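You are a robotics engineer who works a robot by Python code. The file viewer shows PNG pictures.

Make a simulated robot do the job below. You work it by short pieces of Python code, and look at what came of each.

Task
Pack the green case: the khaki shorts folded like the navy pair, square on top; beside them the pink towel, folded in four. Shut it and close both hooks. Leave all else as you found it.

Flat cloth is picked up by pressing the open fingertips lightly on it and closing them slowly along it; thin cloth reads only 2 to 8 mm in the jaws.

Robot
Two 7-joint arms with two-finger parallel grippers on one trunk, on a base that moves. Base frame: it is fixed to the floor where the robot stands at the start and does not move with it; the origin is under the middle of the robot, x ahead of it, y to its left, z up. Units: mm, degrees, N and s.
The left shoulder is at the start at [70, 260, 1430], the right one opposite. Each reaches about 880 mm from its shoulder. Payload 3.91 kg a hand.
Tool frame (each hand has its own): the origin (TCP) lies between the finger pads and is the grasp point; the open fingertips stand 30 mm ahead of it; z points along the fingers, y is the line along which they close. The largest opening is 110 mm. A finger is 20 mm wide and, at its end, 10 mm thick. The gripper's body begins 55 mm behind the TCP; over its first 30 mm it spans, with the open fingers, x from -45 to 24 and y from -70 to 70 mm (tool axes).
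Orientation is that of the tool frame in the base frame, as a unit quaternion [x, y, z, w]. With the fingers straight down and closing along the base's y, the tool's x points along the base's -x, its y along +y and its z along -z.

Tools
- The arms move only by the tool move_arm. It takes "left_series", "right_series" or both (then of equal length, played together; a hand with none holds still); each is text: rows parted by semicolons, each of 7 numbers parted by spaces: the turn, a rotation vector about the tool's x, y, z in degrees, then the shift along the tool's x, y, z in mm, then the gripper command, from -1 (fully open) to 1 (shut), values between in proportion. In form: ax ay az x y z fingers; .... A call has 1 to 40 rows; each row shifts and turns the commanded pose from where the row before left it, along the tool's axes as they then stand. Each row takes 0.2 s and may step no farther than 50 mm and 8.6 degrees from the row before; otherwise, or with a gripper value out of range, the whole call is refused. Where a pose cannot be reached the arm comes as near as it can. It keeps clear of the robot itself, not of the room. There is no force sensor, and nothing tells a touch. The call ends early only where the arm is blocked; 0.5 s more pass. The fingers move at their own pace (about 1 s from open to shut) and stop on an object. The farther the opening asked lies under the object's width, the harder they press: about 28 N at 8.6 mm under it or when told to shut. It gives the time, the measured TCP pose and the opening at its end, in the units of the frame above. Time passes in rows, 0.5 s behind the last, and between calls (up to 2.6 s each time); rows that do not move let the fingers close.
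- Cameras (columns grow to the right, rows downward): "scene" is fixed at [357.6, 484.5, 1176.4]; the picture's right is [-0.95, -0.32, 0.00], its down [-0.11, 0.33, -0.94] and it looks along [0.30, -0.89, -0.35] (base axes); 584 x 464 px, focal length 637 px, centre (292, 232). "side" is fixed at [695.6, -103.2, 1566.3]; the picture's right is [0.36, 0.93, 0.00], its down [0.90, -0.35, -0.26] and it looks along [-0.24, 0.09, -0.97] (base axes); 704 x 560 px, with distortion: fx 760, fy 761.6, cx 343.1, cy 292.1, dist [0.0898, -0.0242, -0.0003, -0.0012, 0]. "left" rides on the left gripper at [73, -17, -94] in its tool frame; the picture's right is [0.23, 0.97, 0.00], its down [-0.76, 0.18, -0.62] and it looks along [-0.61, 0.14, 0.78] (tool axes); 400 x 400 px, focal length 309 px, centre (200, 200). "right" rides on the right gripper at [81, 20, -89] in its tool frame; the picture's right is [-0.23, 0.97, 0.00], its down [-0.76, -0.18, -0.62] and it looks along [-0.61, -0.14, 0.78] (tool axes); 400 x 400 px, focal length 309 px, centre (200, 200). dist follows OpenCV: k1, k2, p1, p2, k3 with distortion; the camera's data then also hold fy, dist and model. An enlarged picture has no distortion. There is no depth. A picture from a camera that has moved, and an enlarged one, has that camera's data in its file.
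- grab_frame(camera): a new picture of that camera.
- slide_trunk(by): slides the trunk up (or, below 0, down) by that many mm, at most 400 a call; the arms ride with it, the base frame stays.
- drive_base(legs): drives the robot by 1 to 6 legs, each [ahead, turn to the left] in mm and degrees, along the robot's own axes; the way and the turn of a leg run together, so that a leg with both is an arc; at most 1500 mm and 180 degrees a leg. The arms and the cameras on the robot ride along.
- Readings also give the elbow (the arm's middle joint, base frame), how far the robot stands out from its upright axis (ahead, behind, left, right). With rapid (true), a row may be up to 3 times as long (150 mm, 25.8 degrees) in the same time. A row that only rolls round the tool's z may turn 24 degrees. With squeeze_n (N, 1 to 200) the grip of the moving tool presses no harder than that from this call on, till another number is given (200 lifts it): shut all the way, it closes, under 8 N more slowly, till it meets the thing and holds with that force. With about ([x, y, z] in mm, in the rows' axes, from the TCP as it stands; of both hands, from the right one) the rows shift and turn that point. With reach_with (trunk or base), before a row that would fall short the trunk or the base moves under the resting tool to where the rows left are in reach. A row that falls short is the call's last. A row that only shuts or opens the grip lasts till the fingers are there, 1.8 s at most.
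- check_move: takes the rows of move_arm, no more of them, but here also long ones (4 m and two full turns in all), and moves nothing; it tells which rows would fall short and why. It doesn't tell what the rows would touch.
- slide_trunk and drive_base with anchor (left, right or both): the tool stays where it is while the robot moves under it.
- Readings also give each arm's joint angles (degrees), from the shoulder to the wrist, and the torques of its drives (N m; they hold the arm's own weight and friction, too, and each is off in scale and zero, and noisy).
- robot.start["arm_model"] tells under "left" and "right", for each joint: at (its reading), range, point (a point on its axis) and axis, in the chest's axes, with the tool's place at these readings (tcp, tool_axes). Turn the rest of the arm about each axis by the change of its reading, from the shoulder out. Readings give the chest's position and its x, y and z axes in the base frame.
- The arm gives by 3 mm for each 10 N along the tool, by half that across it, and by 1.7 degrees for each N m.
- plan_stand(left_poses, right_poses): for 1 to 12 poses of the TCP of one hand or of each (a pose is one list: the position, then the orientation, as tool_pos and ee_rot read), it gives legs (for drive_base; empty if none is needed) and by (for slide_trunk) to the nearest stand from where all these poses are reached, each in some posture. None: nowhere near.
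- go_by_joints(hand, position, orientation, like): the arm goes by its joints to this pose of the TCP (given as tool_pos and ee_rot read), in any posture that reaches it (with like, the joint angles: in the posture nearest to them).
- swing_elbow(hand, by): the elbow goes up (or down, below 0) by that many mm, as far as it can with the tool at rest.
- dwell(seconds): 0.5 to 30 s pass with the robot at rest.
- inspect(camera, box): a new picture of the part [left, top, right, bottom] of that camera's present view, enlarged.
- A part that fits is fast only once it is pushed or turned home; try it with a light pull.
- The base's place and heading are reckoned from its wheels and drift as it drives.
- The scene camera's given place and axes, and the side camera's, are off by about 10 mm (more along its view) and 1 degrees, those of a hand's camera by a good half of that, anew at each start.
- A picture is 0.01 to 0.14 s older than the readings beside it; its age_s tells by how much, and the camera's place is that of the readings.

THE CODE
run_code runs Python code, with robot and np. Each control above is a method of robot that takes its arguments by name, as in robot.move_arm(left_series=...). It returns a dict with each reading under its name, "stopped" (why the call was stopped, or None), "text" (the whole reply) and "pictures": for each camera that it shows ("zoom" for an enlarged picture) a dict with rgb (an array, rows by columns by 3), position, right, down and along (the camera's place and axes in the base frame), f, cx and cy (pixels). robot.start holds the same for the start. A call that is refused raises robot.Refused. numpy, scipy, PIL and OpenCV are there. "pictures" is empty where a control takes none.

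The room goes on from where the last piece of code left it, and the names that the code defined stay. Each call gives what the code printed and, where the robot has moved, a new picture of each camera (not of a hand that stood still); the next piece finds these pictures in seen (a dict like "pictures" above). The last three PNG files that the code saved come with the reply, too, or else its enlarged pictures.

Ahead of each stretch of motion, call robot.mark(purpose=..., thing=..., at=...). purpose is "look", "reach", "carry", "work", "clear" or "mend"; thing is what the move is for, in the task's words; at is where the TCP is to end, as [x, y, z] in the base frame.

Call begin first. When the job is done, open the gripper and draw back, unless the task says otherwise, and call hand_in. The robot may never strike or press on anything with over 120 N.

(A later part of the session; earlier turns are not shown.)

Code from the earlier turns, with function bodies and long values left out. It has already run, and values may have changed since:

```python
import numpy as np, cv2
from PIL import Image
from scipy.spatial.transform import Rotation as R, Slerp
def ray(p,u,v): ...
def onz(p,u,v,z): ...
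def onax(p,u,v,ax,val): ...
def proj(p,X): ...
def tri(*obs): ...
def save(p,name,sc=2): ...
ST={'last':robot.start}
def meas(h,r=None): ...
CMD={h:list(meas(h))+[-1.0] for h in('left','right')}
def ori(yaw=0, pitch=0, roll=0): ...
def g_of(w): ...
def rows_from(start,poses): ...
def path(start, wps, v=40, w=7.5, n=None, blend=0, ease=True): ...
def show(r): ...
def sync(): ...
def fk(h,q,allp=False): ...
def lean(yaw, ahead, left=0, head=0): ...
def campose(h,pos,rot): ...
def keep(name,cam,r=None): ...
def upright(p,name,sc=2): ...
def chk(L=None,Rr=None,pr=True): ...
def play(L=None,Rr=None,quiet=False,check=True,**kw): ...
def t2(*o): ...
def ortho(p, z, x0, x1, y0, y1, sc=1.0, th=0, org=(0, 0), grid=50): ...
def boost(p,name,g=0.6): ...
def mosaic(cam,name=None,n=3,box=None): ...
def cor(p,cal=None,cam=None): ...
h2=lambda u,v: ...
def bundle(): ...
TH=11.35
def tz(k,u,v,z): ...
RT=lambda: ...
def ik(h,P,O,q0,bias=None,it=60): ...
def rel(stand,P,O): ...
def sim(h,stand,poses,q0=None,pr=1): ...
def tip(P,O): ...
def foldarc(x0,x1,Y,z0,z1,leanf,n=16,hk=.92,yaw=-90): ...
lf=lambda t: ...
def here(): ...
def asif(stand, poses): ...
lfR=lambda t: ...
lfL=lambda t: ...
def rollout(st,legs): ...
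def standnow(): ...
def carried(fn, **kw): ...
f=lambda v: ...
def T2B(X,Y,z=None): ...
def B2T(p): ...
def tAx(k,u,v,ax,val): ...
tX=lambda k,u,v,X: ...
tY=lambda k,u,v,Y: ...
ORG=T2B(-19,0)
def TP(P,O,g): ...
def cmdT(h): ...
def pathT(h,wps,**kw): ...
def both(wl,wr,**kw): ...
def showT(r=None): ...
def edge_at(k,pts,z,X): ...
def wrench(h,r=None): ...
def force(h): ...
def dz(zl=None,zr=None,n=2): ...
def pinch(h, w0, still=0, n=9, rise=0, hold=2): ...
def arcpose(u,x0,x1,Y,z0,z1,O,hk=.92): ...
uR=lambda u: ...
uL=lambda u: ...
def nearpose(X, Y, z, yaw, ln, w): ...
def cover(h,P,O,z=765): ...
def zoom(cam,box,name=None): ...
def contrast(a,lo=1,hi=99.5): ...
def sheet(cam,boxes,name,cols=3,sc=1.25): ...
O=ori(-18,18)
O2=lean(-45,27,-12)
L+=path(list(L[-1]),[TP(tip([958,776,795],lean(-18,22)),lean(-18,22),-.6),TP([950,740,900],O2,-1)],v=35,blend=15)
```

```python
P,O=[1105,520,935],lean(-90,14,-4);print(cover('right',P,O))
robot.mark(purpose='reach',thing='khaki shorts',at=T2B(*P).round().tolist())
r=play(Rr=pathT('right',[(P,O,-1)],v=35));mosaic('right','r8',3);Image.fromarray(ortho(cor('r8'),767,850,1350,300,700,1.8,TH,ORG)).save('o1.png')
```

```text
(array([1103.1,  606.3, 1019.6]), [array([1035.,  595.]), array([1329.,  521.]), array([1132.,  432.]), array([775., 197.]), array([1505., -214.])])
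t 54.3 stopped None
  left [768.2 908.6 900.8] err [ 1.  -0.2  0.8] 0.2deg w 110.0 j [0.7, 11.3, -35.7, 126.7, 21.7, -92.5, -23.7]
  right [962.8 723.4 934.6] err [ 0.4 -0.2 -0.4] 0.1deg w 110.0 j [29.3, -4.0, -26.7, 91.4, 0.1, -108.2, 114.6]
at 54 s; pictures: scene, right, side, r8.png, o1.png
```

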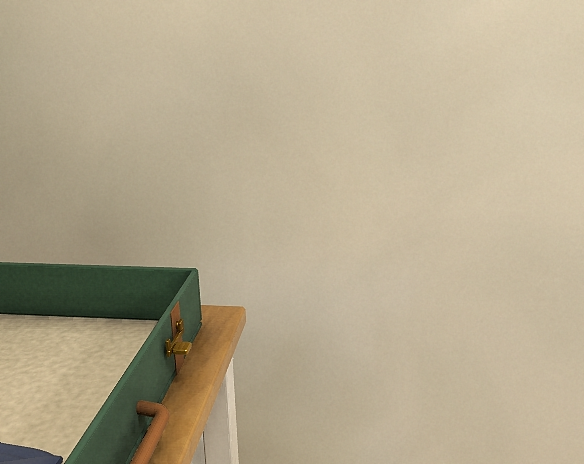

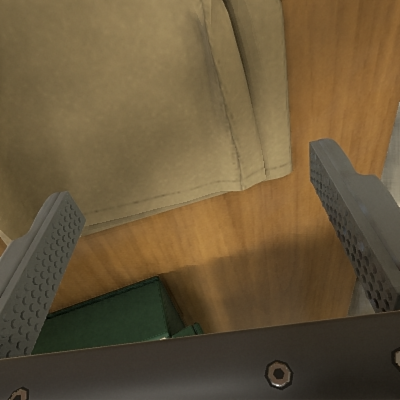

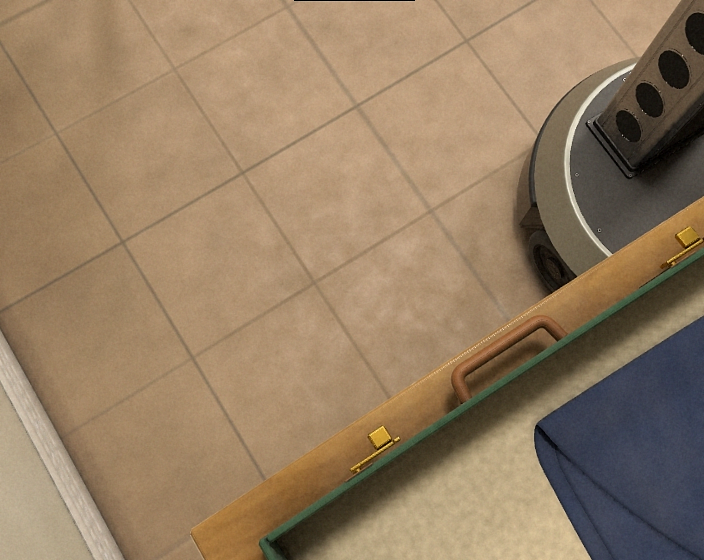

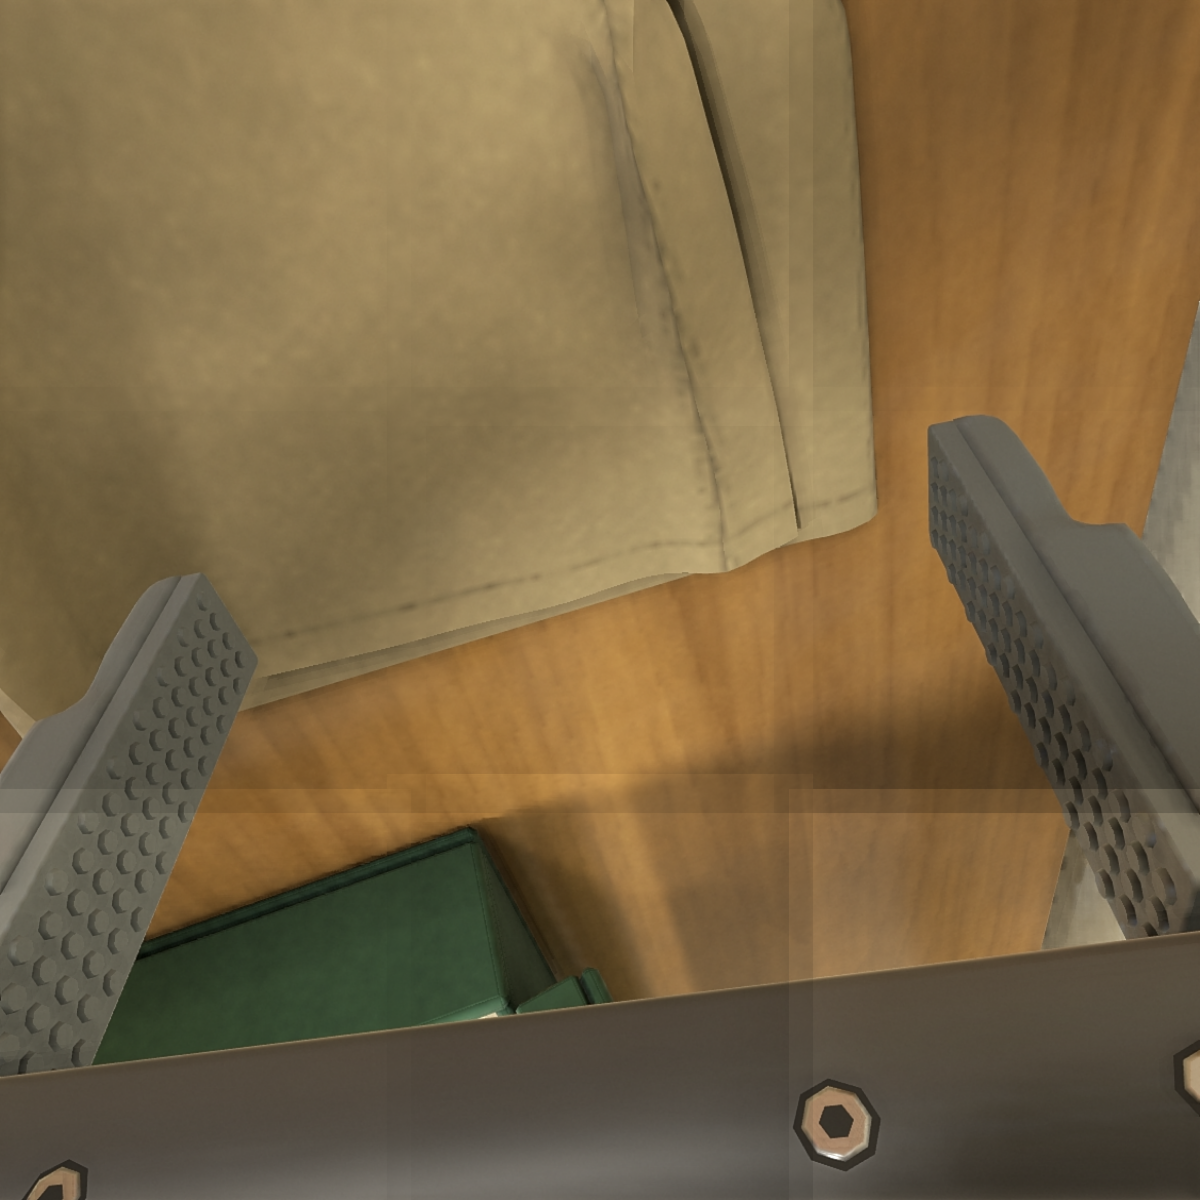

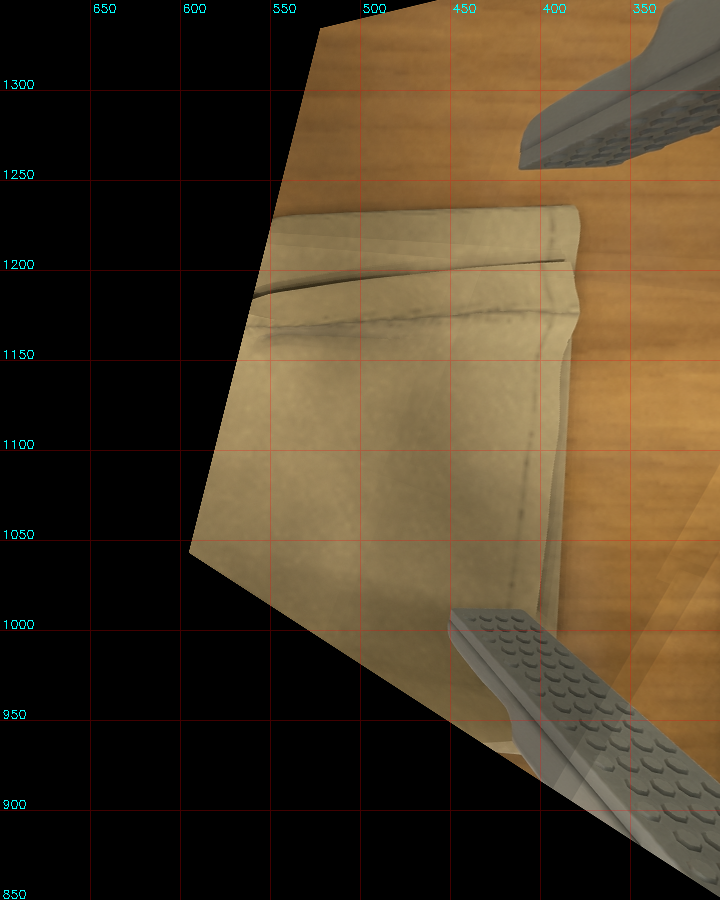

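```python
def curve_tri(k1,pts1,k2,pts2):
    # for points of a curve in picture k1, find where each ray passes nearest to the curve's rays in picture k2
    p1,p2=cor(k1),cor(k2);pts2=np.array(pts2,float);t=np.linspace(0,len(pts2)-1,300)
    d=np.c_[np.interp(t,np.arange(len(pts2)),pts2[:,0]),np.interp(t,np.arange(len(pts2)),pts2[:,1])]
    for uv in pts1:
        c=[tri((p1,*uv),(p2,*q)) for q in d];X,e=min(c,key=lambda a:a[1][0]);print(uv,B2T(X),e)
curve_tri('r8',[(724,540),(705,430),(675,300),(645,190),(620,90)],'l8',[(190,660),(260,637),(330,622),(385,612),(420,600),(450,583),(520,570),(640,520)])
O=lean(-90,1)
robot.mark(purpose='mend',thing='khaki shorts',at=T2B(1168,485,799).round().tolist())
r=play(Rr=pathT('right',[(tip([1162,488,820],lean(-90,4)),lean(-90,4),g_of(36)),(tip([1169,485,770],O),O,g_of(36))],v=28,blend=20));showT();mosaic('right','r9',2);
```

```text
(724, 540) [1174.6  399.1  774.8] [0.2, 0.2]
(705, 430) [1174.3  444.5  774.3] [0.1, 0.1]
(675, 300) [1170.4  491.5  778.8] [0.1, 0.1]
(645, 190) [1166.4  524.3  783.3] [0.1, 0.1]
(620, 90) [1164.6  547.9  783. ] [0.0, 0.0]
t 56.2 stopped None
  left [768.2 908.6 900.8] err [ 1.  -0.2  0.8] 0.2deg w 110.0 j [0.7, 11.3, -35.7, 126.7, 21.7, -92.5, -23.7]
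  right [1031.9  701.   799.8] err [ 0.4 -0.7 -0.2] 0.1deg w 36.1 j [40.9, -8.8, -10.3, 43.3, 0.1, -84.1, 102.3]
  left tip [964.6 734.2 874.6] err [ 1.  -0.4  0.8] w 110.0 tq [8.72, -1.63, 2.11, 8.24, -0.05, 0.47, 0.05]
  right tip [1169.1  484.2  769.8] err [ 0.2 -0.8 -0.2] w 36.1 tq [25.16, -4.96, 0.13, 6.05, 0.0, 0.14, 0.05]
at 56 s; pictures: scene, right, side, r9.png
```

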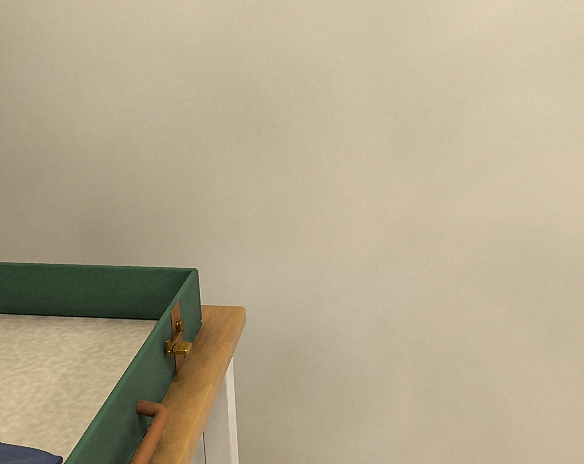

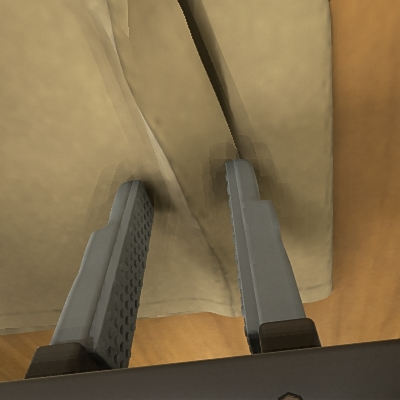

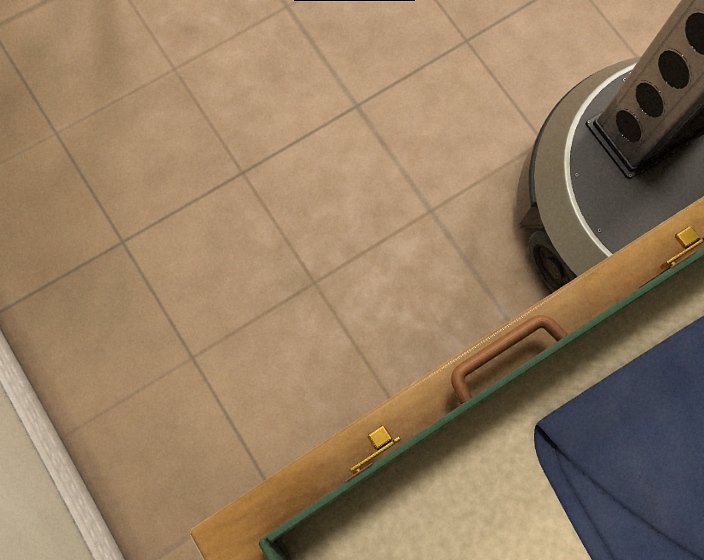

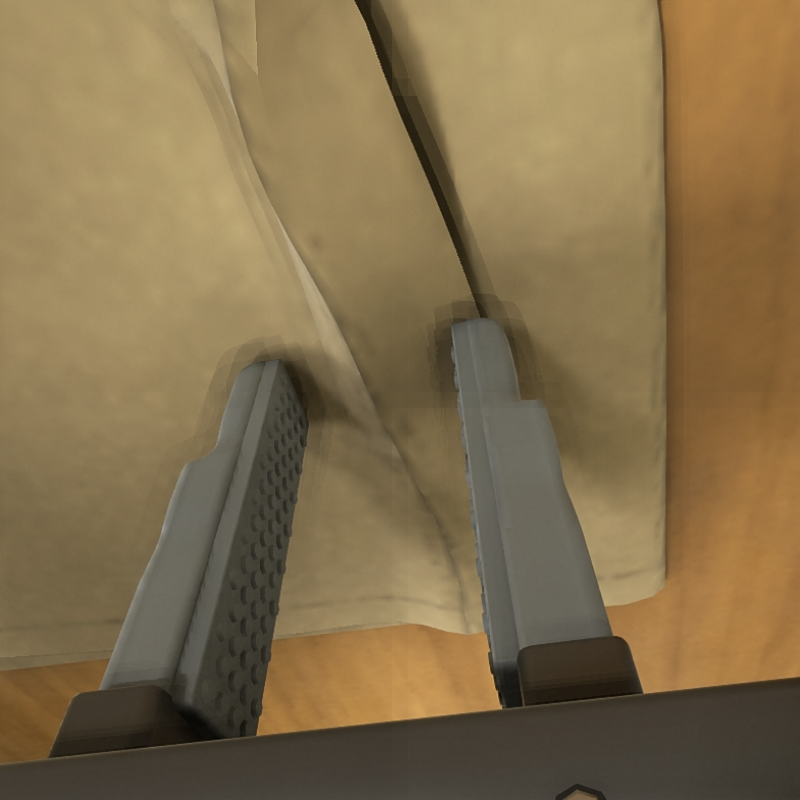

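```python
Rr=[TP(tip([1169,485,768],O),O,g_of(36))]+[TP(tip([1169+i*.6,485,768],O),O,g_of(36-6*i)) for i in range(1,7)];Rr+=[Rr[-1]]
r=play(Rr=Rr);showT()
if r['right_gripper_width']>1.5:
    O3=lean(-90,13)
    r=play(Rr=pathT('right',[(tip([1185,485,786],lean(-90,4)),lean(-90,4),1),(tip([1215,484,786],lean(-90,10)),lean(-90,10),1),(tip([1226,483,776],O3),O3,1)],v=14,blend=10));showT()
mosaic('right','r10',2);mosaic('left','l10',2);
```

```text
t 59.4 stopped None
  left [768.3 908.8 900.6] err [1.1 0.  0.6] 0.2deg w 110.0 j [0.6, 11.3, -35.7, 126.6, 21.7, -92.5, -23.8]
  right [1036.   702.5  797.8] err [ 0.9  0.1 -0.2] 0.1deg w 2.1 j [42.3, -9.0, -10.1, 40.3, 0.3, -82.5, 102.2]
  left tip [964.7 734.3 874.4] err [ 1.1 -0.2  0.6] w 110.0 tq [9.18, -0.59, 1.55, 7.71, -0.1, 0.45, 0.13]
  right tip [1173.5  484.8  767.8] err [ 0.9 -0.1 -0.2] w 2.1 tq [26.23, -4.77, 0.29, 6.24, -0.09, 0.03, -0.03]
t 61.1 stopped None
  left [768.1 908.8 900.7] err [0.9 0.  0.7] 0.2deg w 110.0 j [0.6, 11.3, -35.7, 126.6, 21.7, -92.5, -23.8]
  right [1082.4  709.2  805.3] err [ 0.7 -0.6  0.1] 0.4deg w 2.1 j [44.3, -7.6, -13.1, 37.5, -2.1, -69.3, 106.2]
  left tip [964.5 734.4 874.5] err [ 0.9 -0.1  0.7] w 110.0 tq [9.19, -1.17, 1.41, 8.1, -0.13, 0.42, 0.21]
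  right tip [1226.7  482.4  776.1] err [ 0.6 -0.7  0.1] w 2.1 tq [27.17, -4.27, 0.72, 6.88, 0.19, 0.48, 0.02]
at 61 s; pictures: scene, right, side, r10.png, l10.png
```

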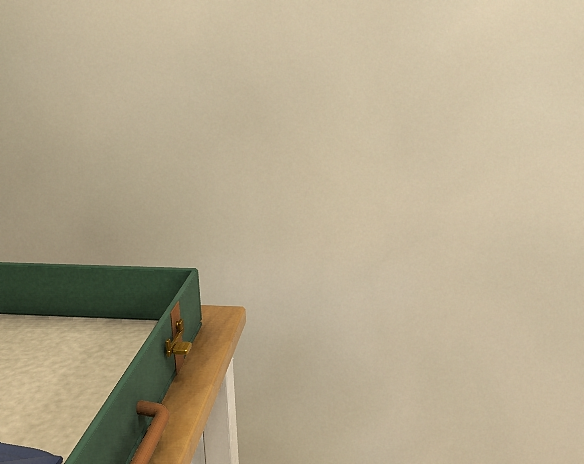

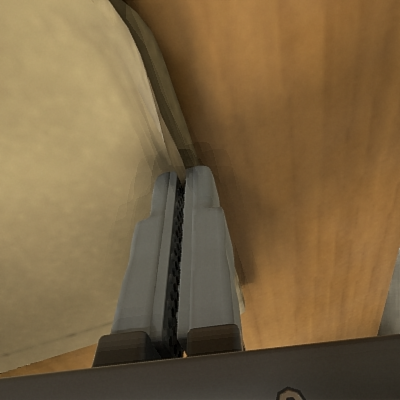

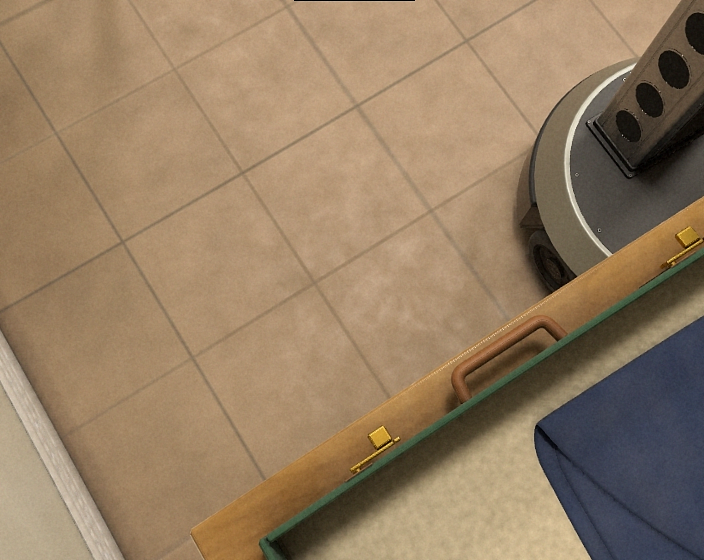

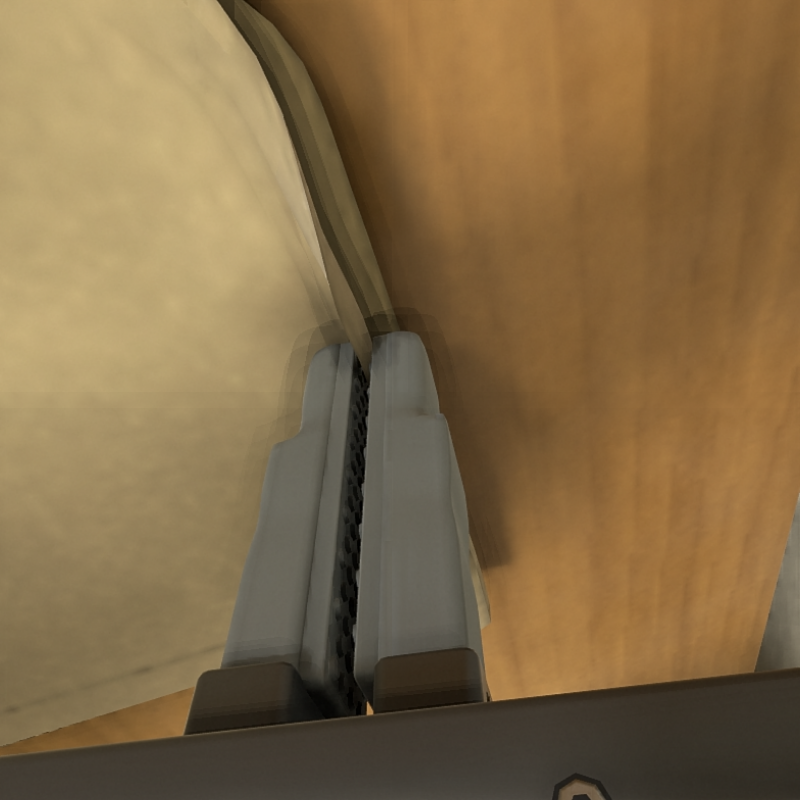

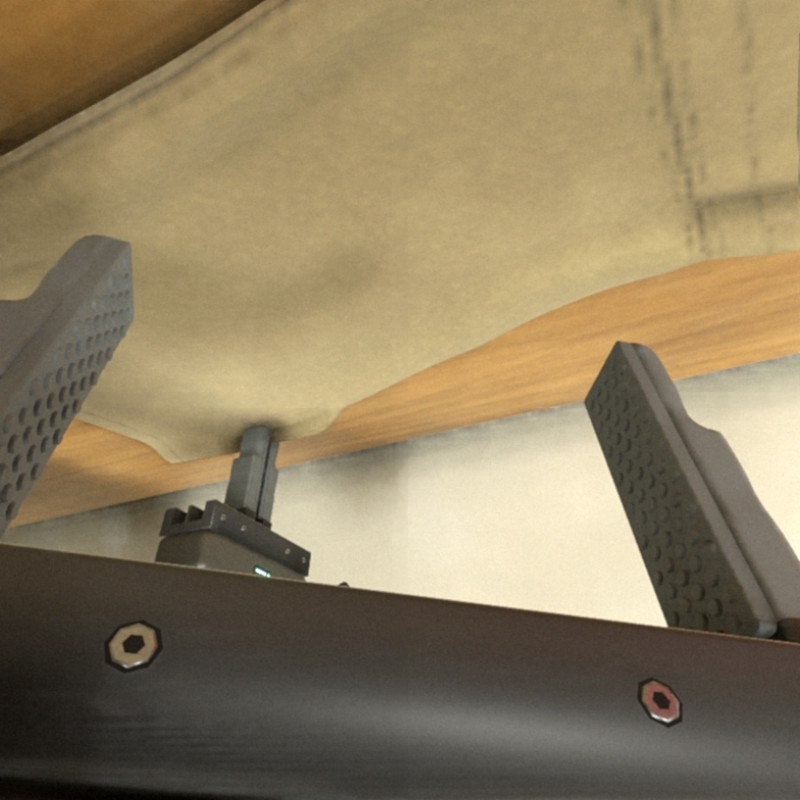

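```python
robot.mark(purpose='reach',thing='khaki shorts',at=T2B(1185,580,795).round().tolist())
Rr=[nearpose(1225,483,775,-90,14,10),nearpose(1228,483,775,-90,16,20),nearpose(1234,483,782,-90,18,26)]
Rr=[TP(*p) for p in Rr];OP=ori(0,20)
Rr+=path(list(Rr[-1]),[TP(tip([1228,500,825],lean(-70,20)),lean(-70,20),0),TP(tip([1185,578,850],OP),OP,g_of(80))],v=30,w=8,blend=15)
L=pathT('left',[(tip([955,582,850],ori(0,26)),ori(0,26),g_of(80))],n=len(Rr))
r=play(L,Rr);showT()
mosaic('right','r11',2);mosaic('left','l11',2)
Image.fromarray(np.hstack([ortho(cor(k),766,850,1350,300,900,1.2,TH,ORG) for k in('l11','r11')])).save('o1.png')
```

```text
t 64.8 stopped None
  left [791.2 752.1 877.7] err [ 0.9 -0.1  0.7] 0.2deg w 79.8 j [28.6, 4.4, -76.4, 105.0, 15.9, -102.4, 61.8]
  right [1020.4  794.   877.5] err [ 1.  -0.1 -0.7] 0.2deg w 80.1 j [41.5, -5.4, -29.3, 61.2, -40.0, -80.3, 67.8]
  left tip [956.  581.7 850.8] err [ 0.9 -0.3  0.7] w 79.8 tq [15.38, -7.21, 3.31, 7.25, 0.33, 0.33, 0.11]
  right tip [1185.9  577.6  849.3] err [ 1.  -0.3 -0.7] w 80.1 tq [26.05, -4.61, 1.71, 6.55, 0.32, 0.28, -0.02]
at 65 s; pictures: scene, right, left, side, r11.png, l11.png, o1.png
```

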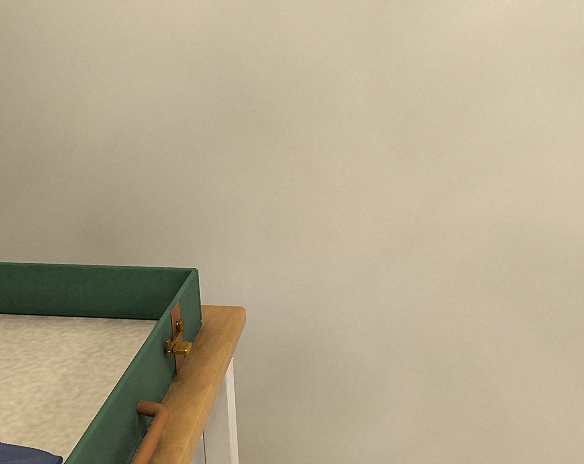

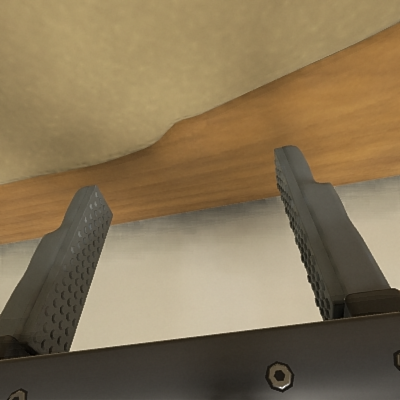

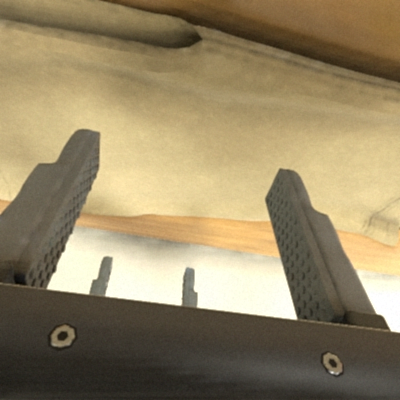

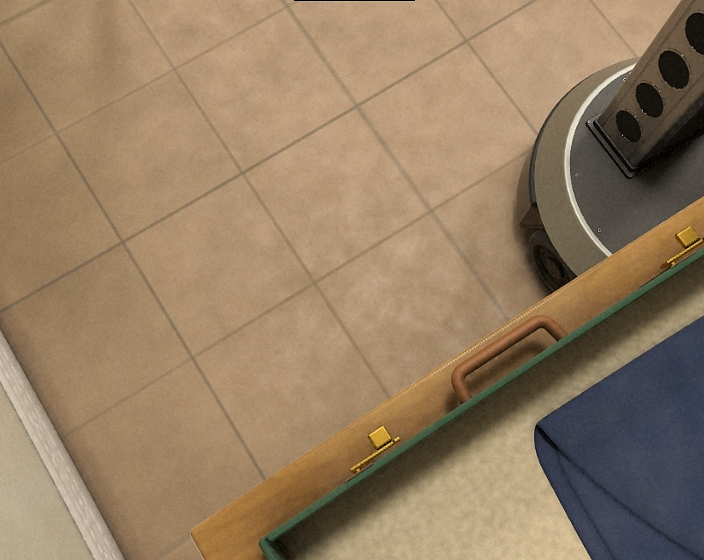

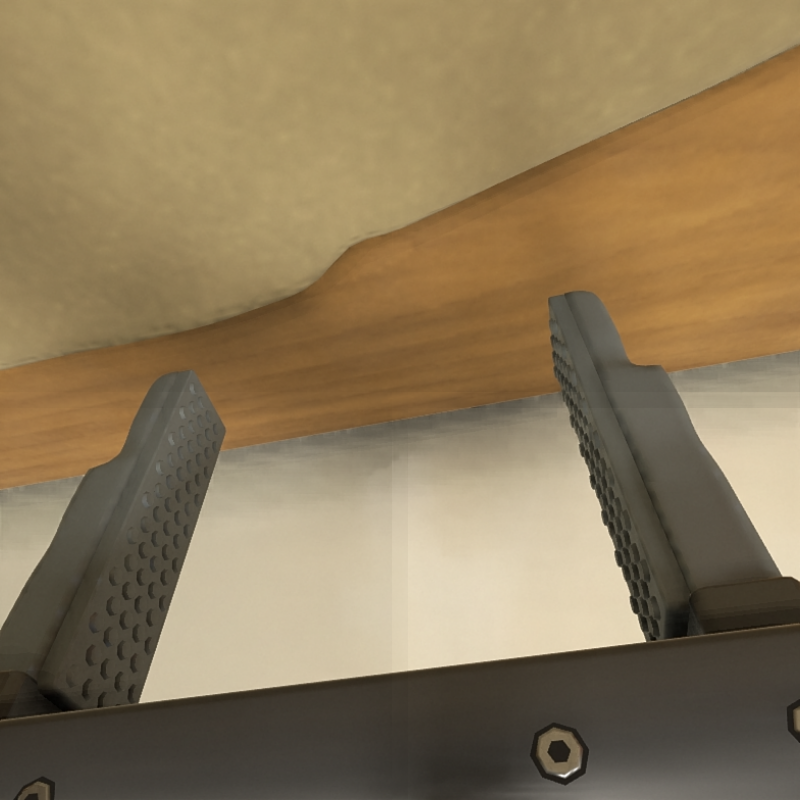

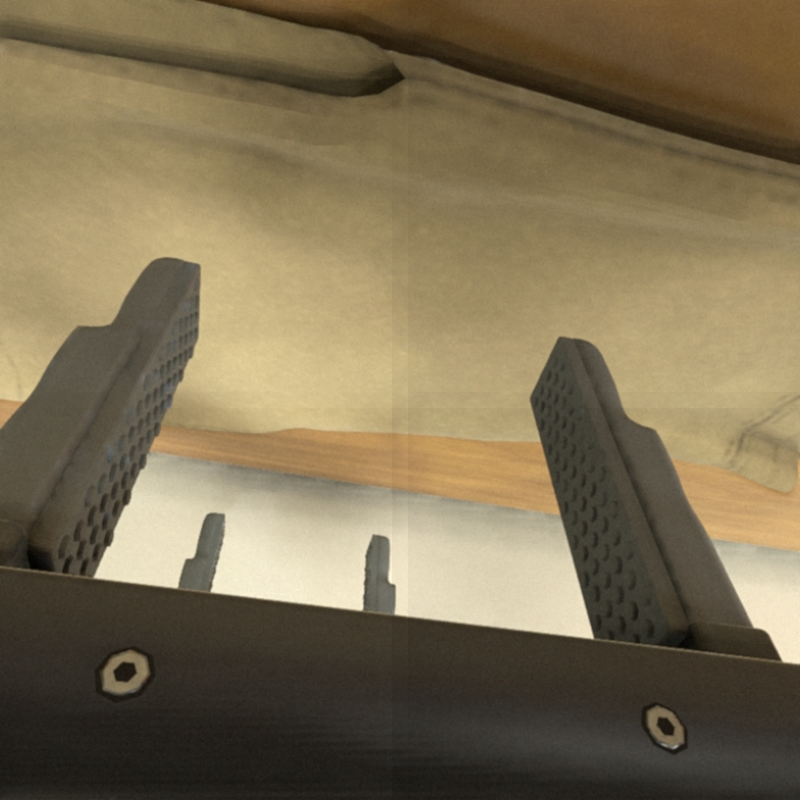

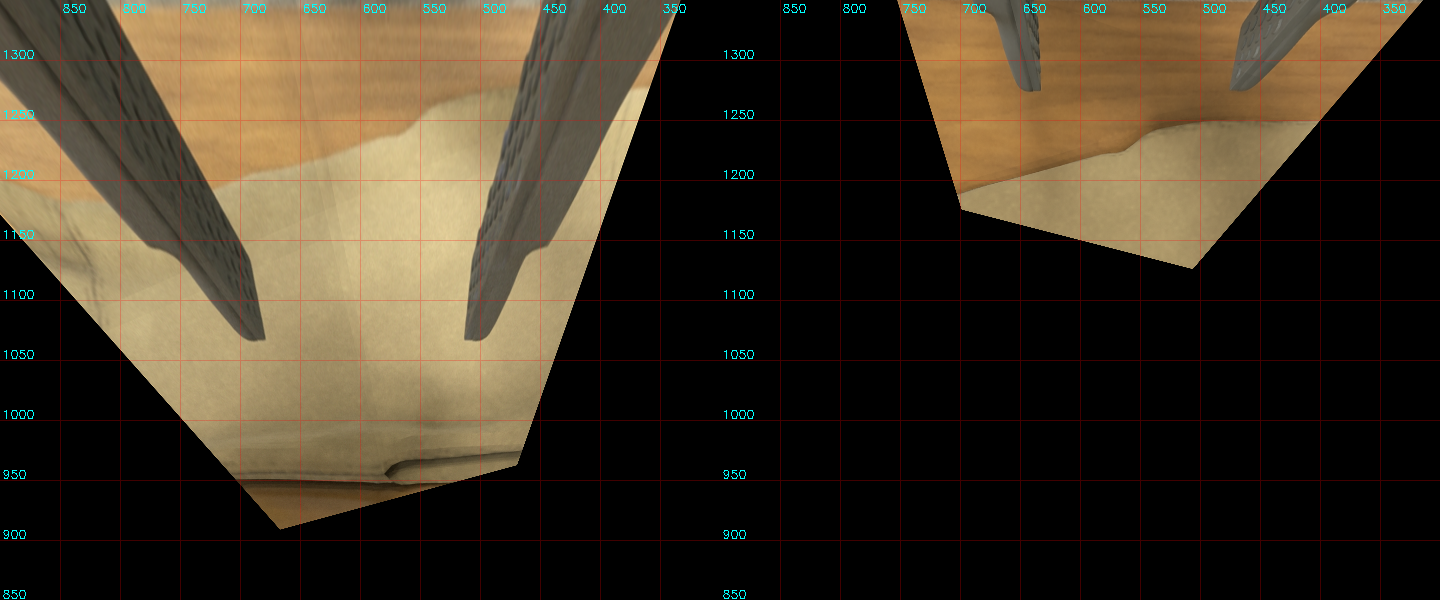

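```python
OPL=ori(0,16);OPR=ori(0,16)
L,Rr=both([(tip([986,580,778],OPL),OPL,g_of(84))],[(tip([1183,580,778],OPR),OPR,g_of(84))],v=28)
L+=[TP(tip([986,580,z],OPL),OPL,g_of(84)) for z in(770,766)];Rr+=[TP(tip([1183,580,z],OPR),OPR,g_of(84)) for z in(770,766)]
r=play(L,Rr);showT()
```

```text
t 66.8 stopped None
  left [827.  757.2 796.4] err [ 1.2 -0.1  1.6] 0.3deg w 84.0 j [18.8, -3.6, -56.5, 85.1, 13.4, -90.0, 44.3]
  right [1019.5  796.2  796.1] err [0.5 0.1 1.3] 0.3deg w 84.5 j [44.3, -6.9, -37.6, 41.4, -29.2, -65.0, 62.4]
  left tip [987.2 579.8 767.6] err [ 1.1 -0.4  1.6] w 84.0 tq [14.02, -9.35, 1.6, 7.45, 0.25, 0.13, 0.14]
  right tip [1183.6  579.9  767.3] err [ 0.5 -0.   1.3] w 84.5 tq [22.86, -4.61, 1.69, 5.5, 0.08, 0.06, 0.08]
at 67 s; pictures: scene, right, left, side
```

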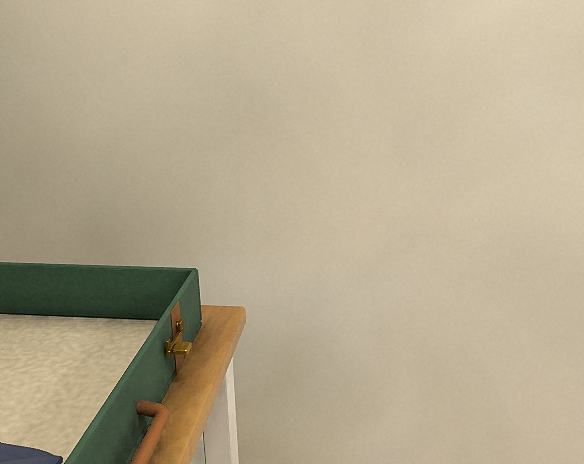

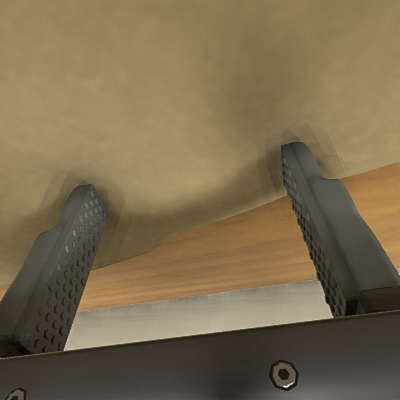

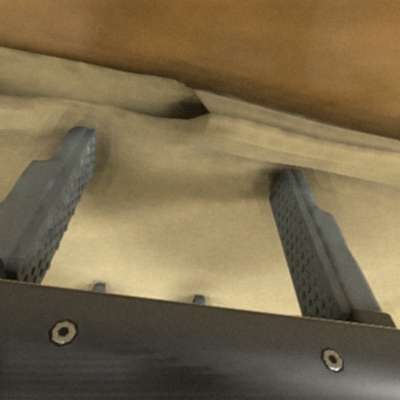

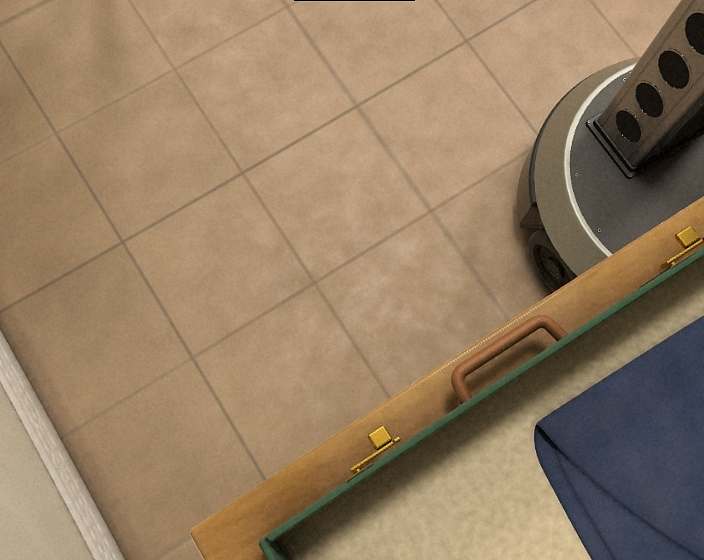

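```python
robot.mark(purpose='work',thing='khaki shorts',at=T2B(1175,580,796).round().tolist())
ws=[84,75,66,57,48,39,30,21,12,0,0]
L=[TP(tip([986,580,764.2],OPL),OPL,g_of(w)) for w in ws];Rr=[TP(tip([1183,580,764.8],OPR),OPR,g_of(w)) for w in ws]
r=play(L,Rr);showT();mosaic('right','r12',2);mosaic('left','l12',2);
```

```text
t 70.9 stopped None
  left [827.3 757.5 796.2] err [1.5 0.2 3.2] 0.4deg w 8.1 j [18.6, -3.5, -56.2, 85.2, 13.4, -89.5, 44.2]
  right [1018.9  796.1  796. ] err [-0.1 -0.   2.4] 0.4deg w 10.4 j [44.2, -6.9, -37.2, 41.4, -29.5, -64.7, 62.0]
  left tip [987.7 579.8 767.4] err [ 1.5 -0.1  3.2] w 8.1 tq [12.67, -9.84, 1.63, 6.16, 0.09, 0.1, 0.14]
  right tip [1183.   580.2  767.2] err [-0.1  0.   2.4] w 10.4 tq [21.44, -4.04, 2.07, 4.99, 0.43, 0.05, 0.01]
at 71 s; pictures: scene, right, left, side, r12.png, l12.png
```

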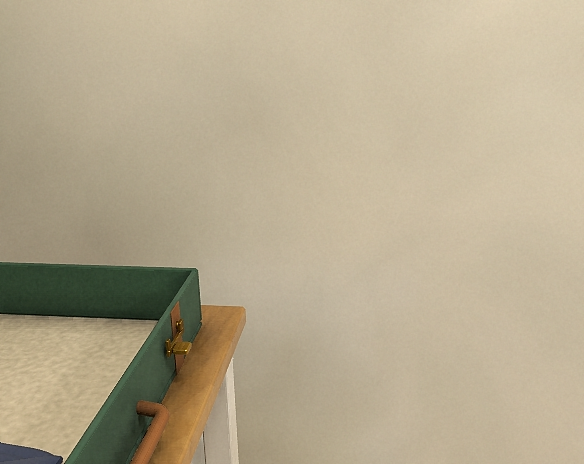

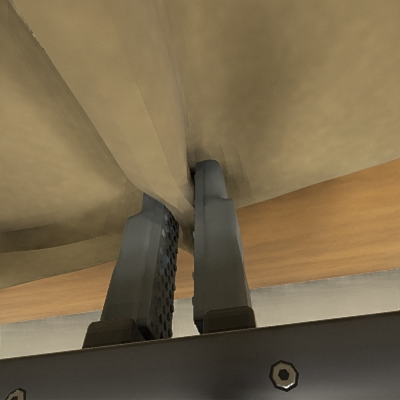

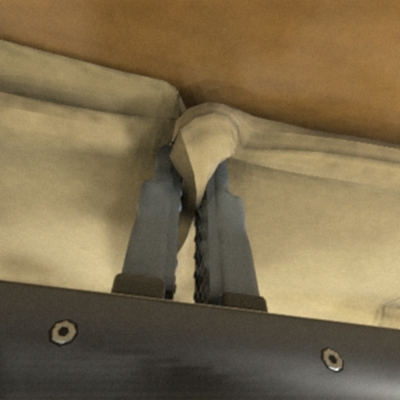

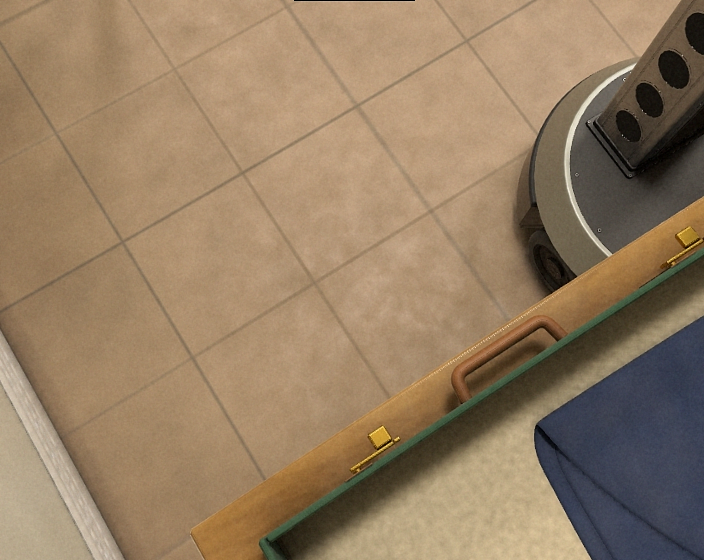

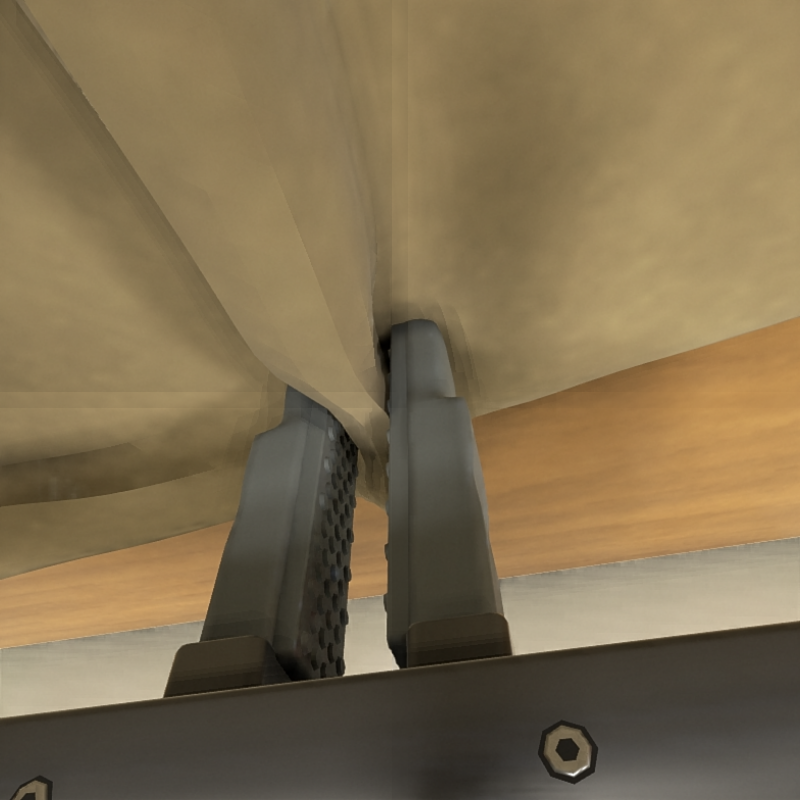

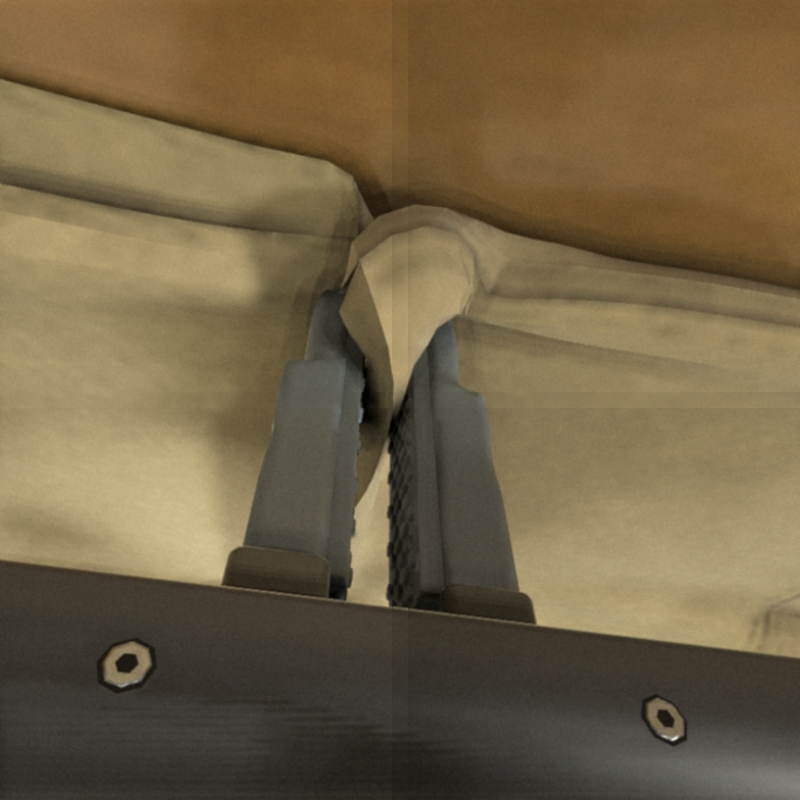

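```python
def ride(fn,**kw):
    # base or trunk move with the hands riding along: carry the commanded poses with the chest
    def chest(r):
        return np.array(r['chest position']),R.from_euler('z',np.arctan2(r['chest axes'][0][1],r['chest axes'][0][0]))
    c0,h0=chest(ST['last']);r=fn(**kw);ST['last']=r;c1,h1=chest(r);D=h1*h0.inv()
    if not kw.get('anchor'):
        for h in('left','right'): CMD[h][0]=c1+D.apply(CMD[h][0]-c0);CMD[h][1]=D*CMD[h][1]
    print(r['text'] if r['stopped'] else '','stand',np.array(standnow()));show(r);return r
robot.mark(purpose='carry',thing='khaki shorts',at=T2B(1175,580,914).round().tolist())
r=ride(robot.slide_trunk,by=119);showT();mosaic('right','r13',2);mosaic('left','l13',2);
```

```text
stand [ 534.3  622.6   -1.1 1429.1]
t 73.0 stopped None
  left [827.5 757.4 912. ] err [-0.2 -0.2 -0. ] 0.2deg w 7.8 j [18.5, -3.6, -56.6, 84.7, 14.7, -89.2, 43.1]
  right [1019.9  795.8  912.3] err [-1.  -0.6 -0.3] 0.3deg w 10.1 j [44.9, -6.8, -38.2, 40.3, -30.8, -63.7, 63.8]
  left tip [987.7 579.7 883.2] err [-0.3 -0.2 -0. ] w 7.8 tq [15.5, -12.02, 1.87, 8.06, 0.13, 0.21, 0.18]
  right tip [1183.8  579.7  883.4] err [-1.1 -0.4 -0.3] w 10.1 tq [26.62, -5.06, 2.1, 6.15, 0.57, 0.17, 0.05]
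at 73 s; pictures: scene, right, left, side, r13.png, l13.png
```

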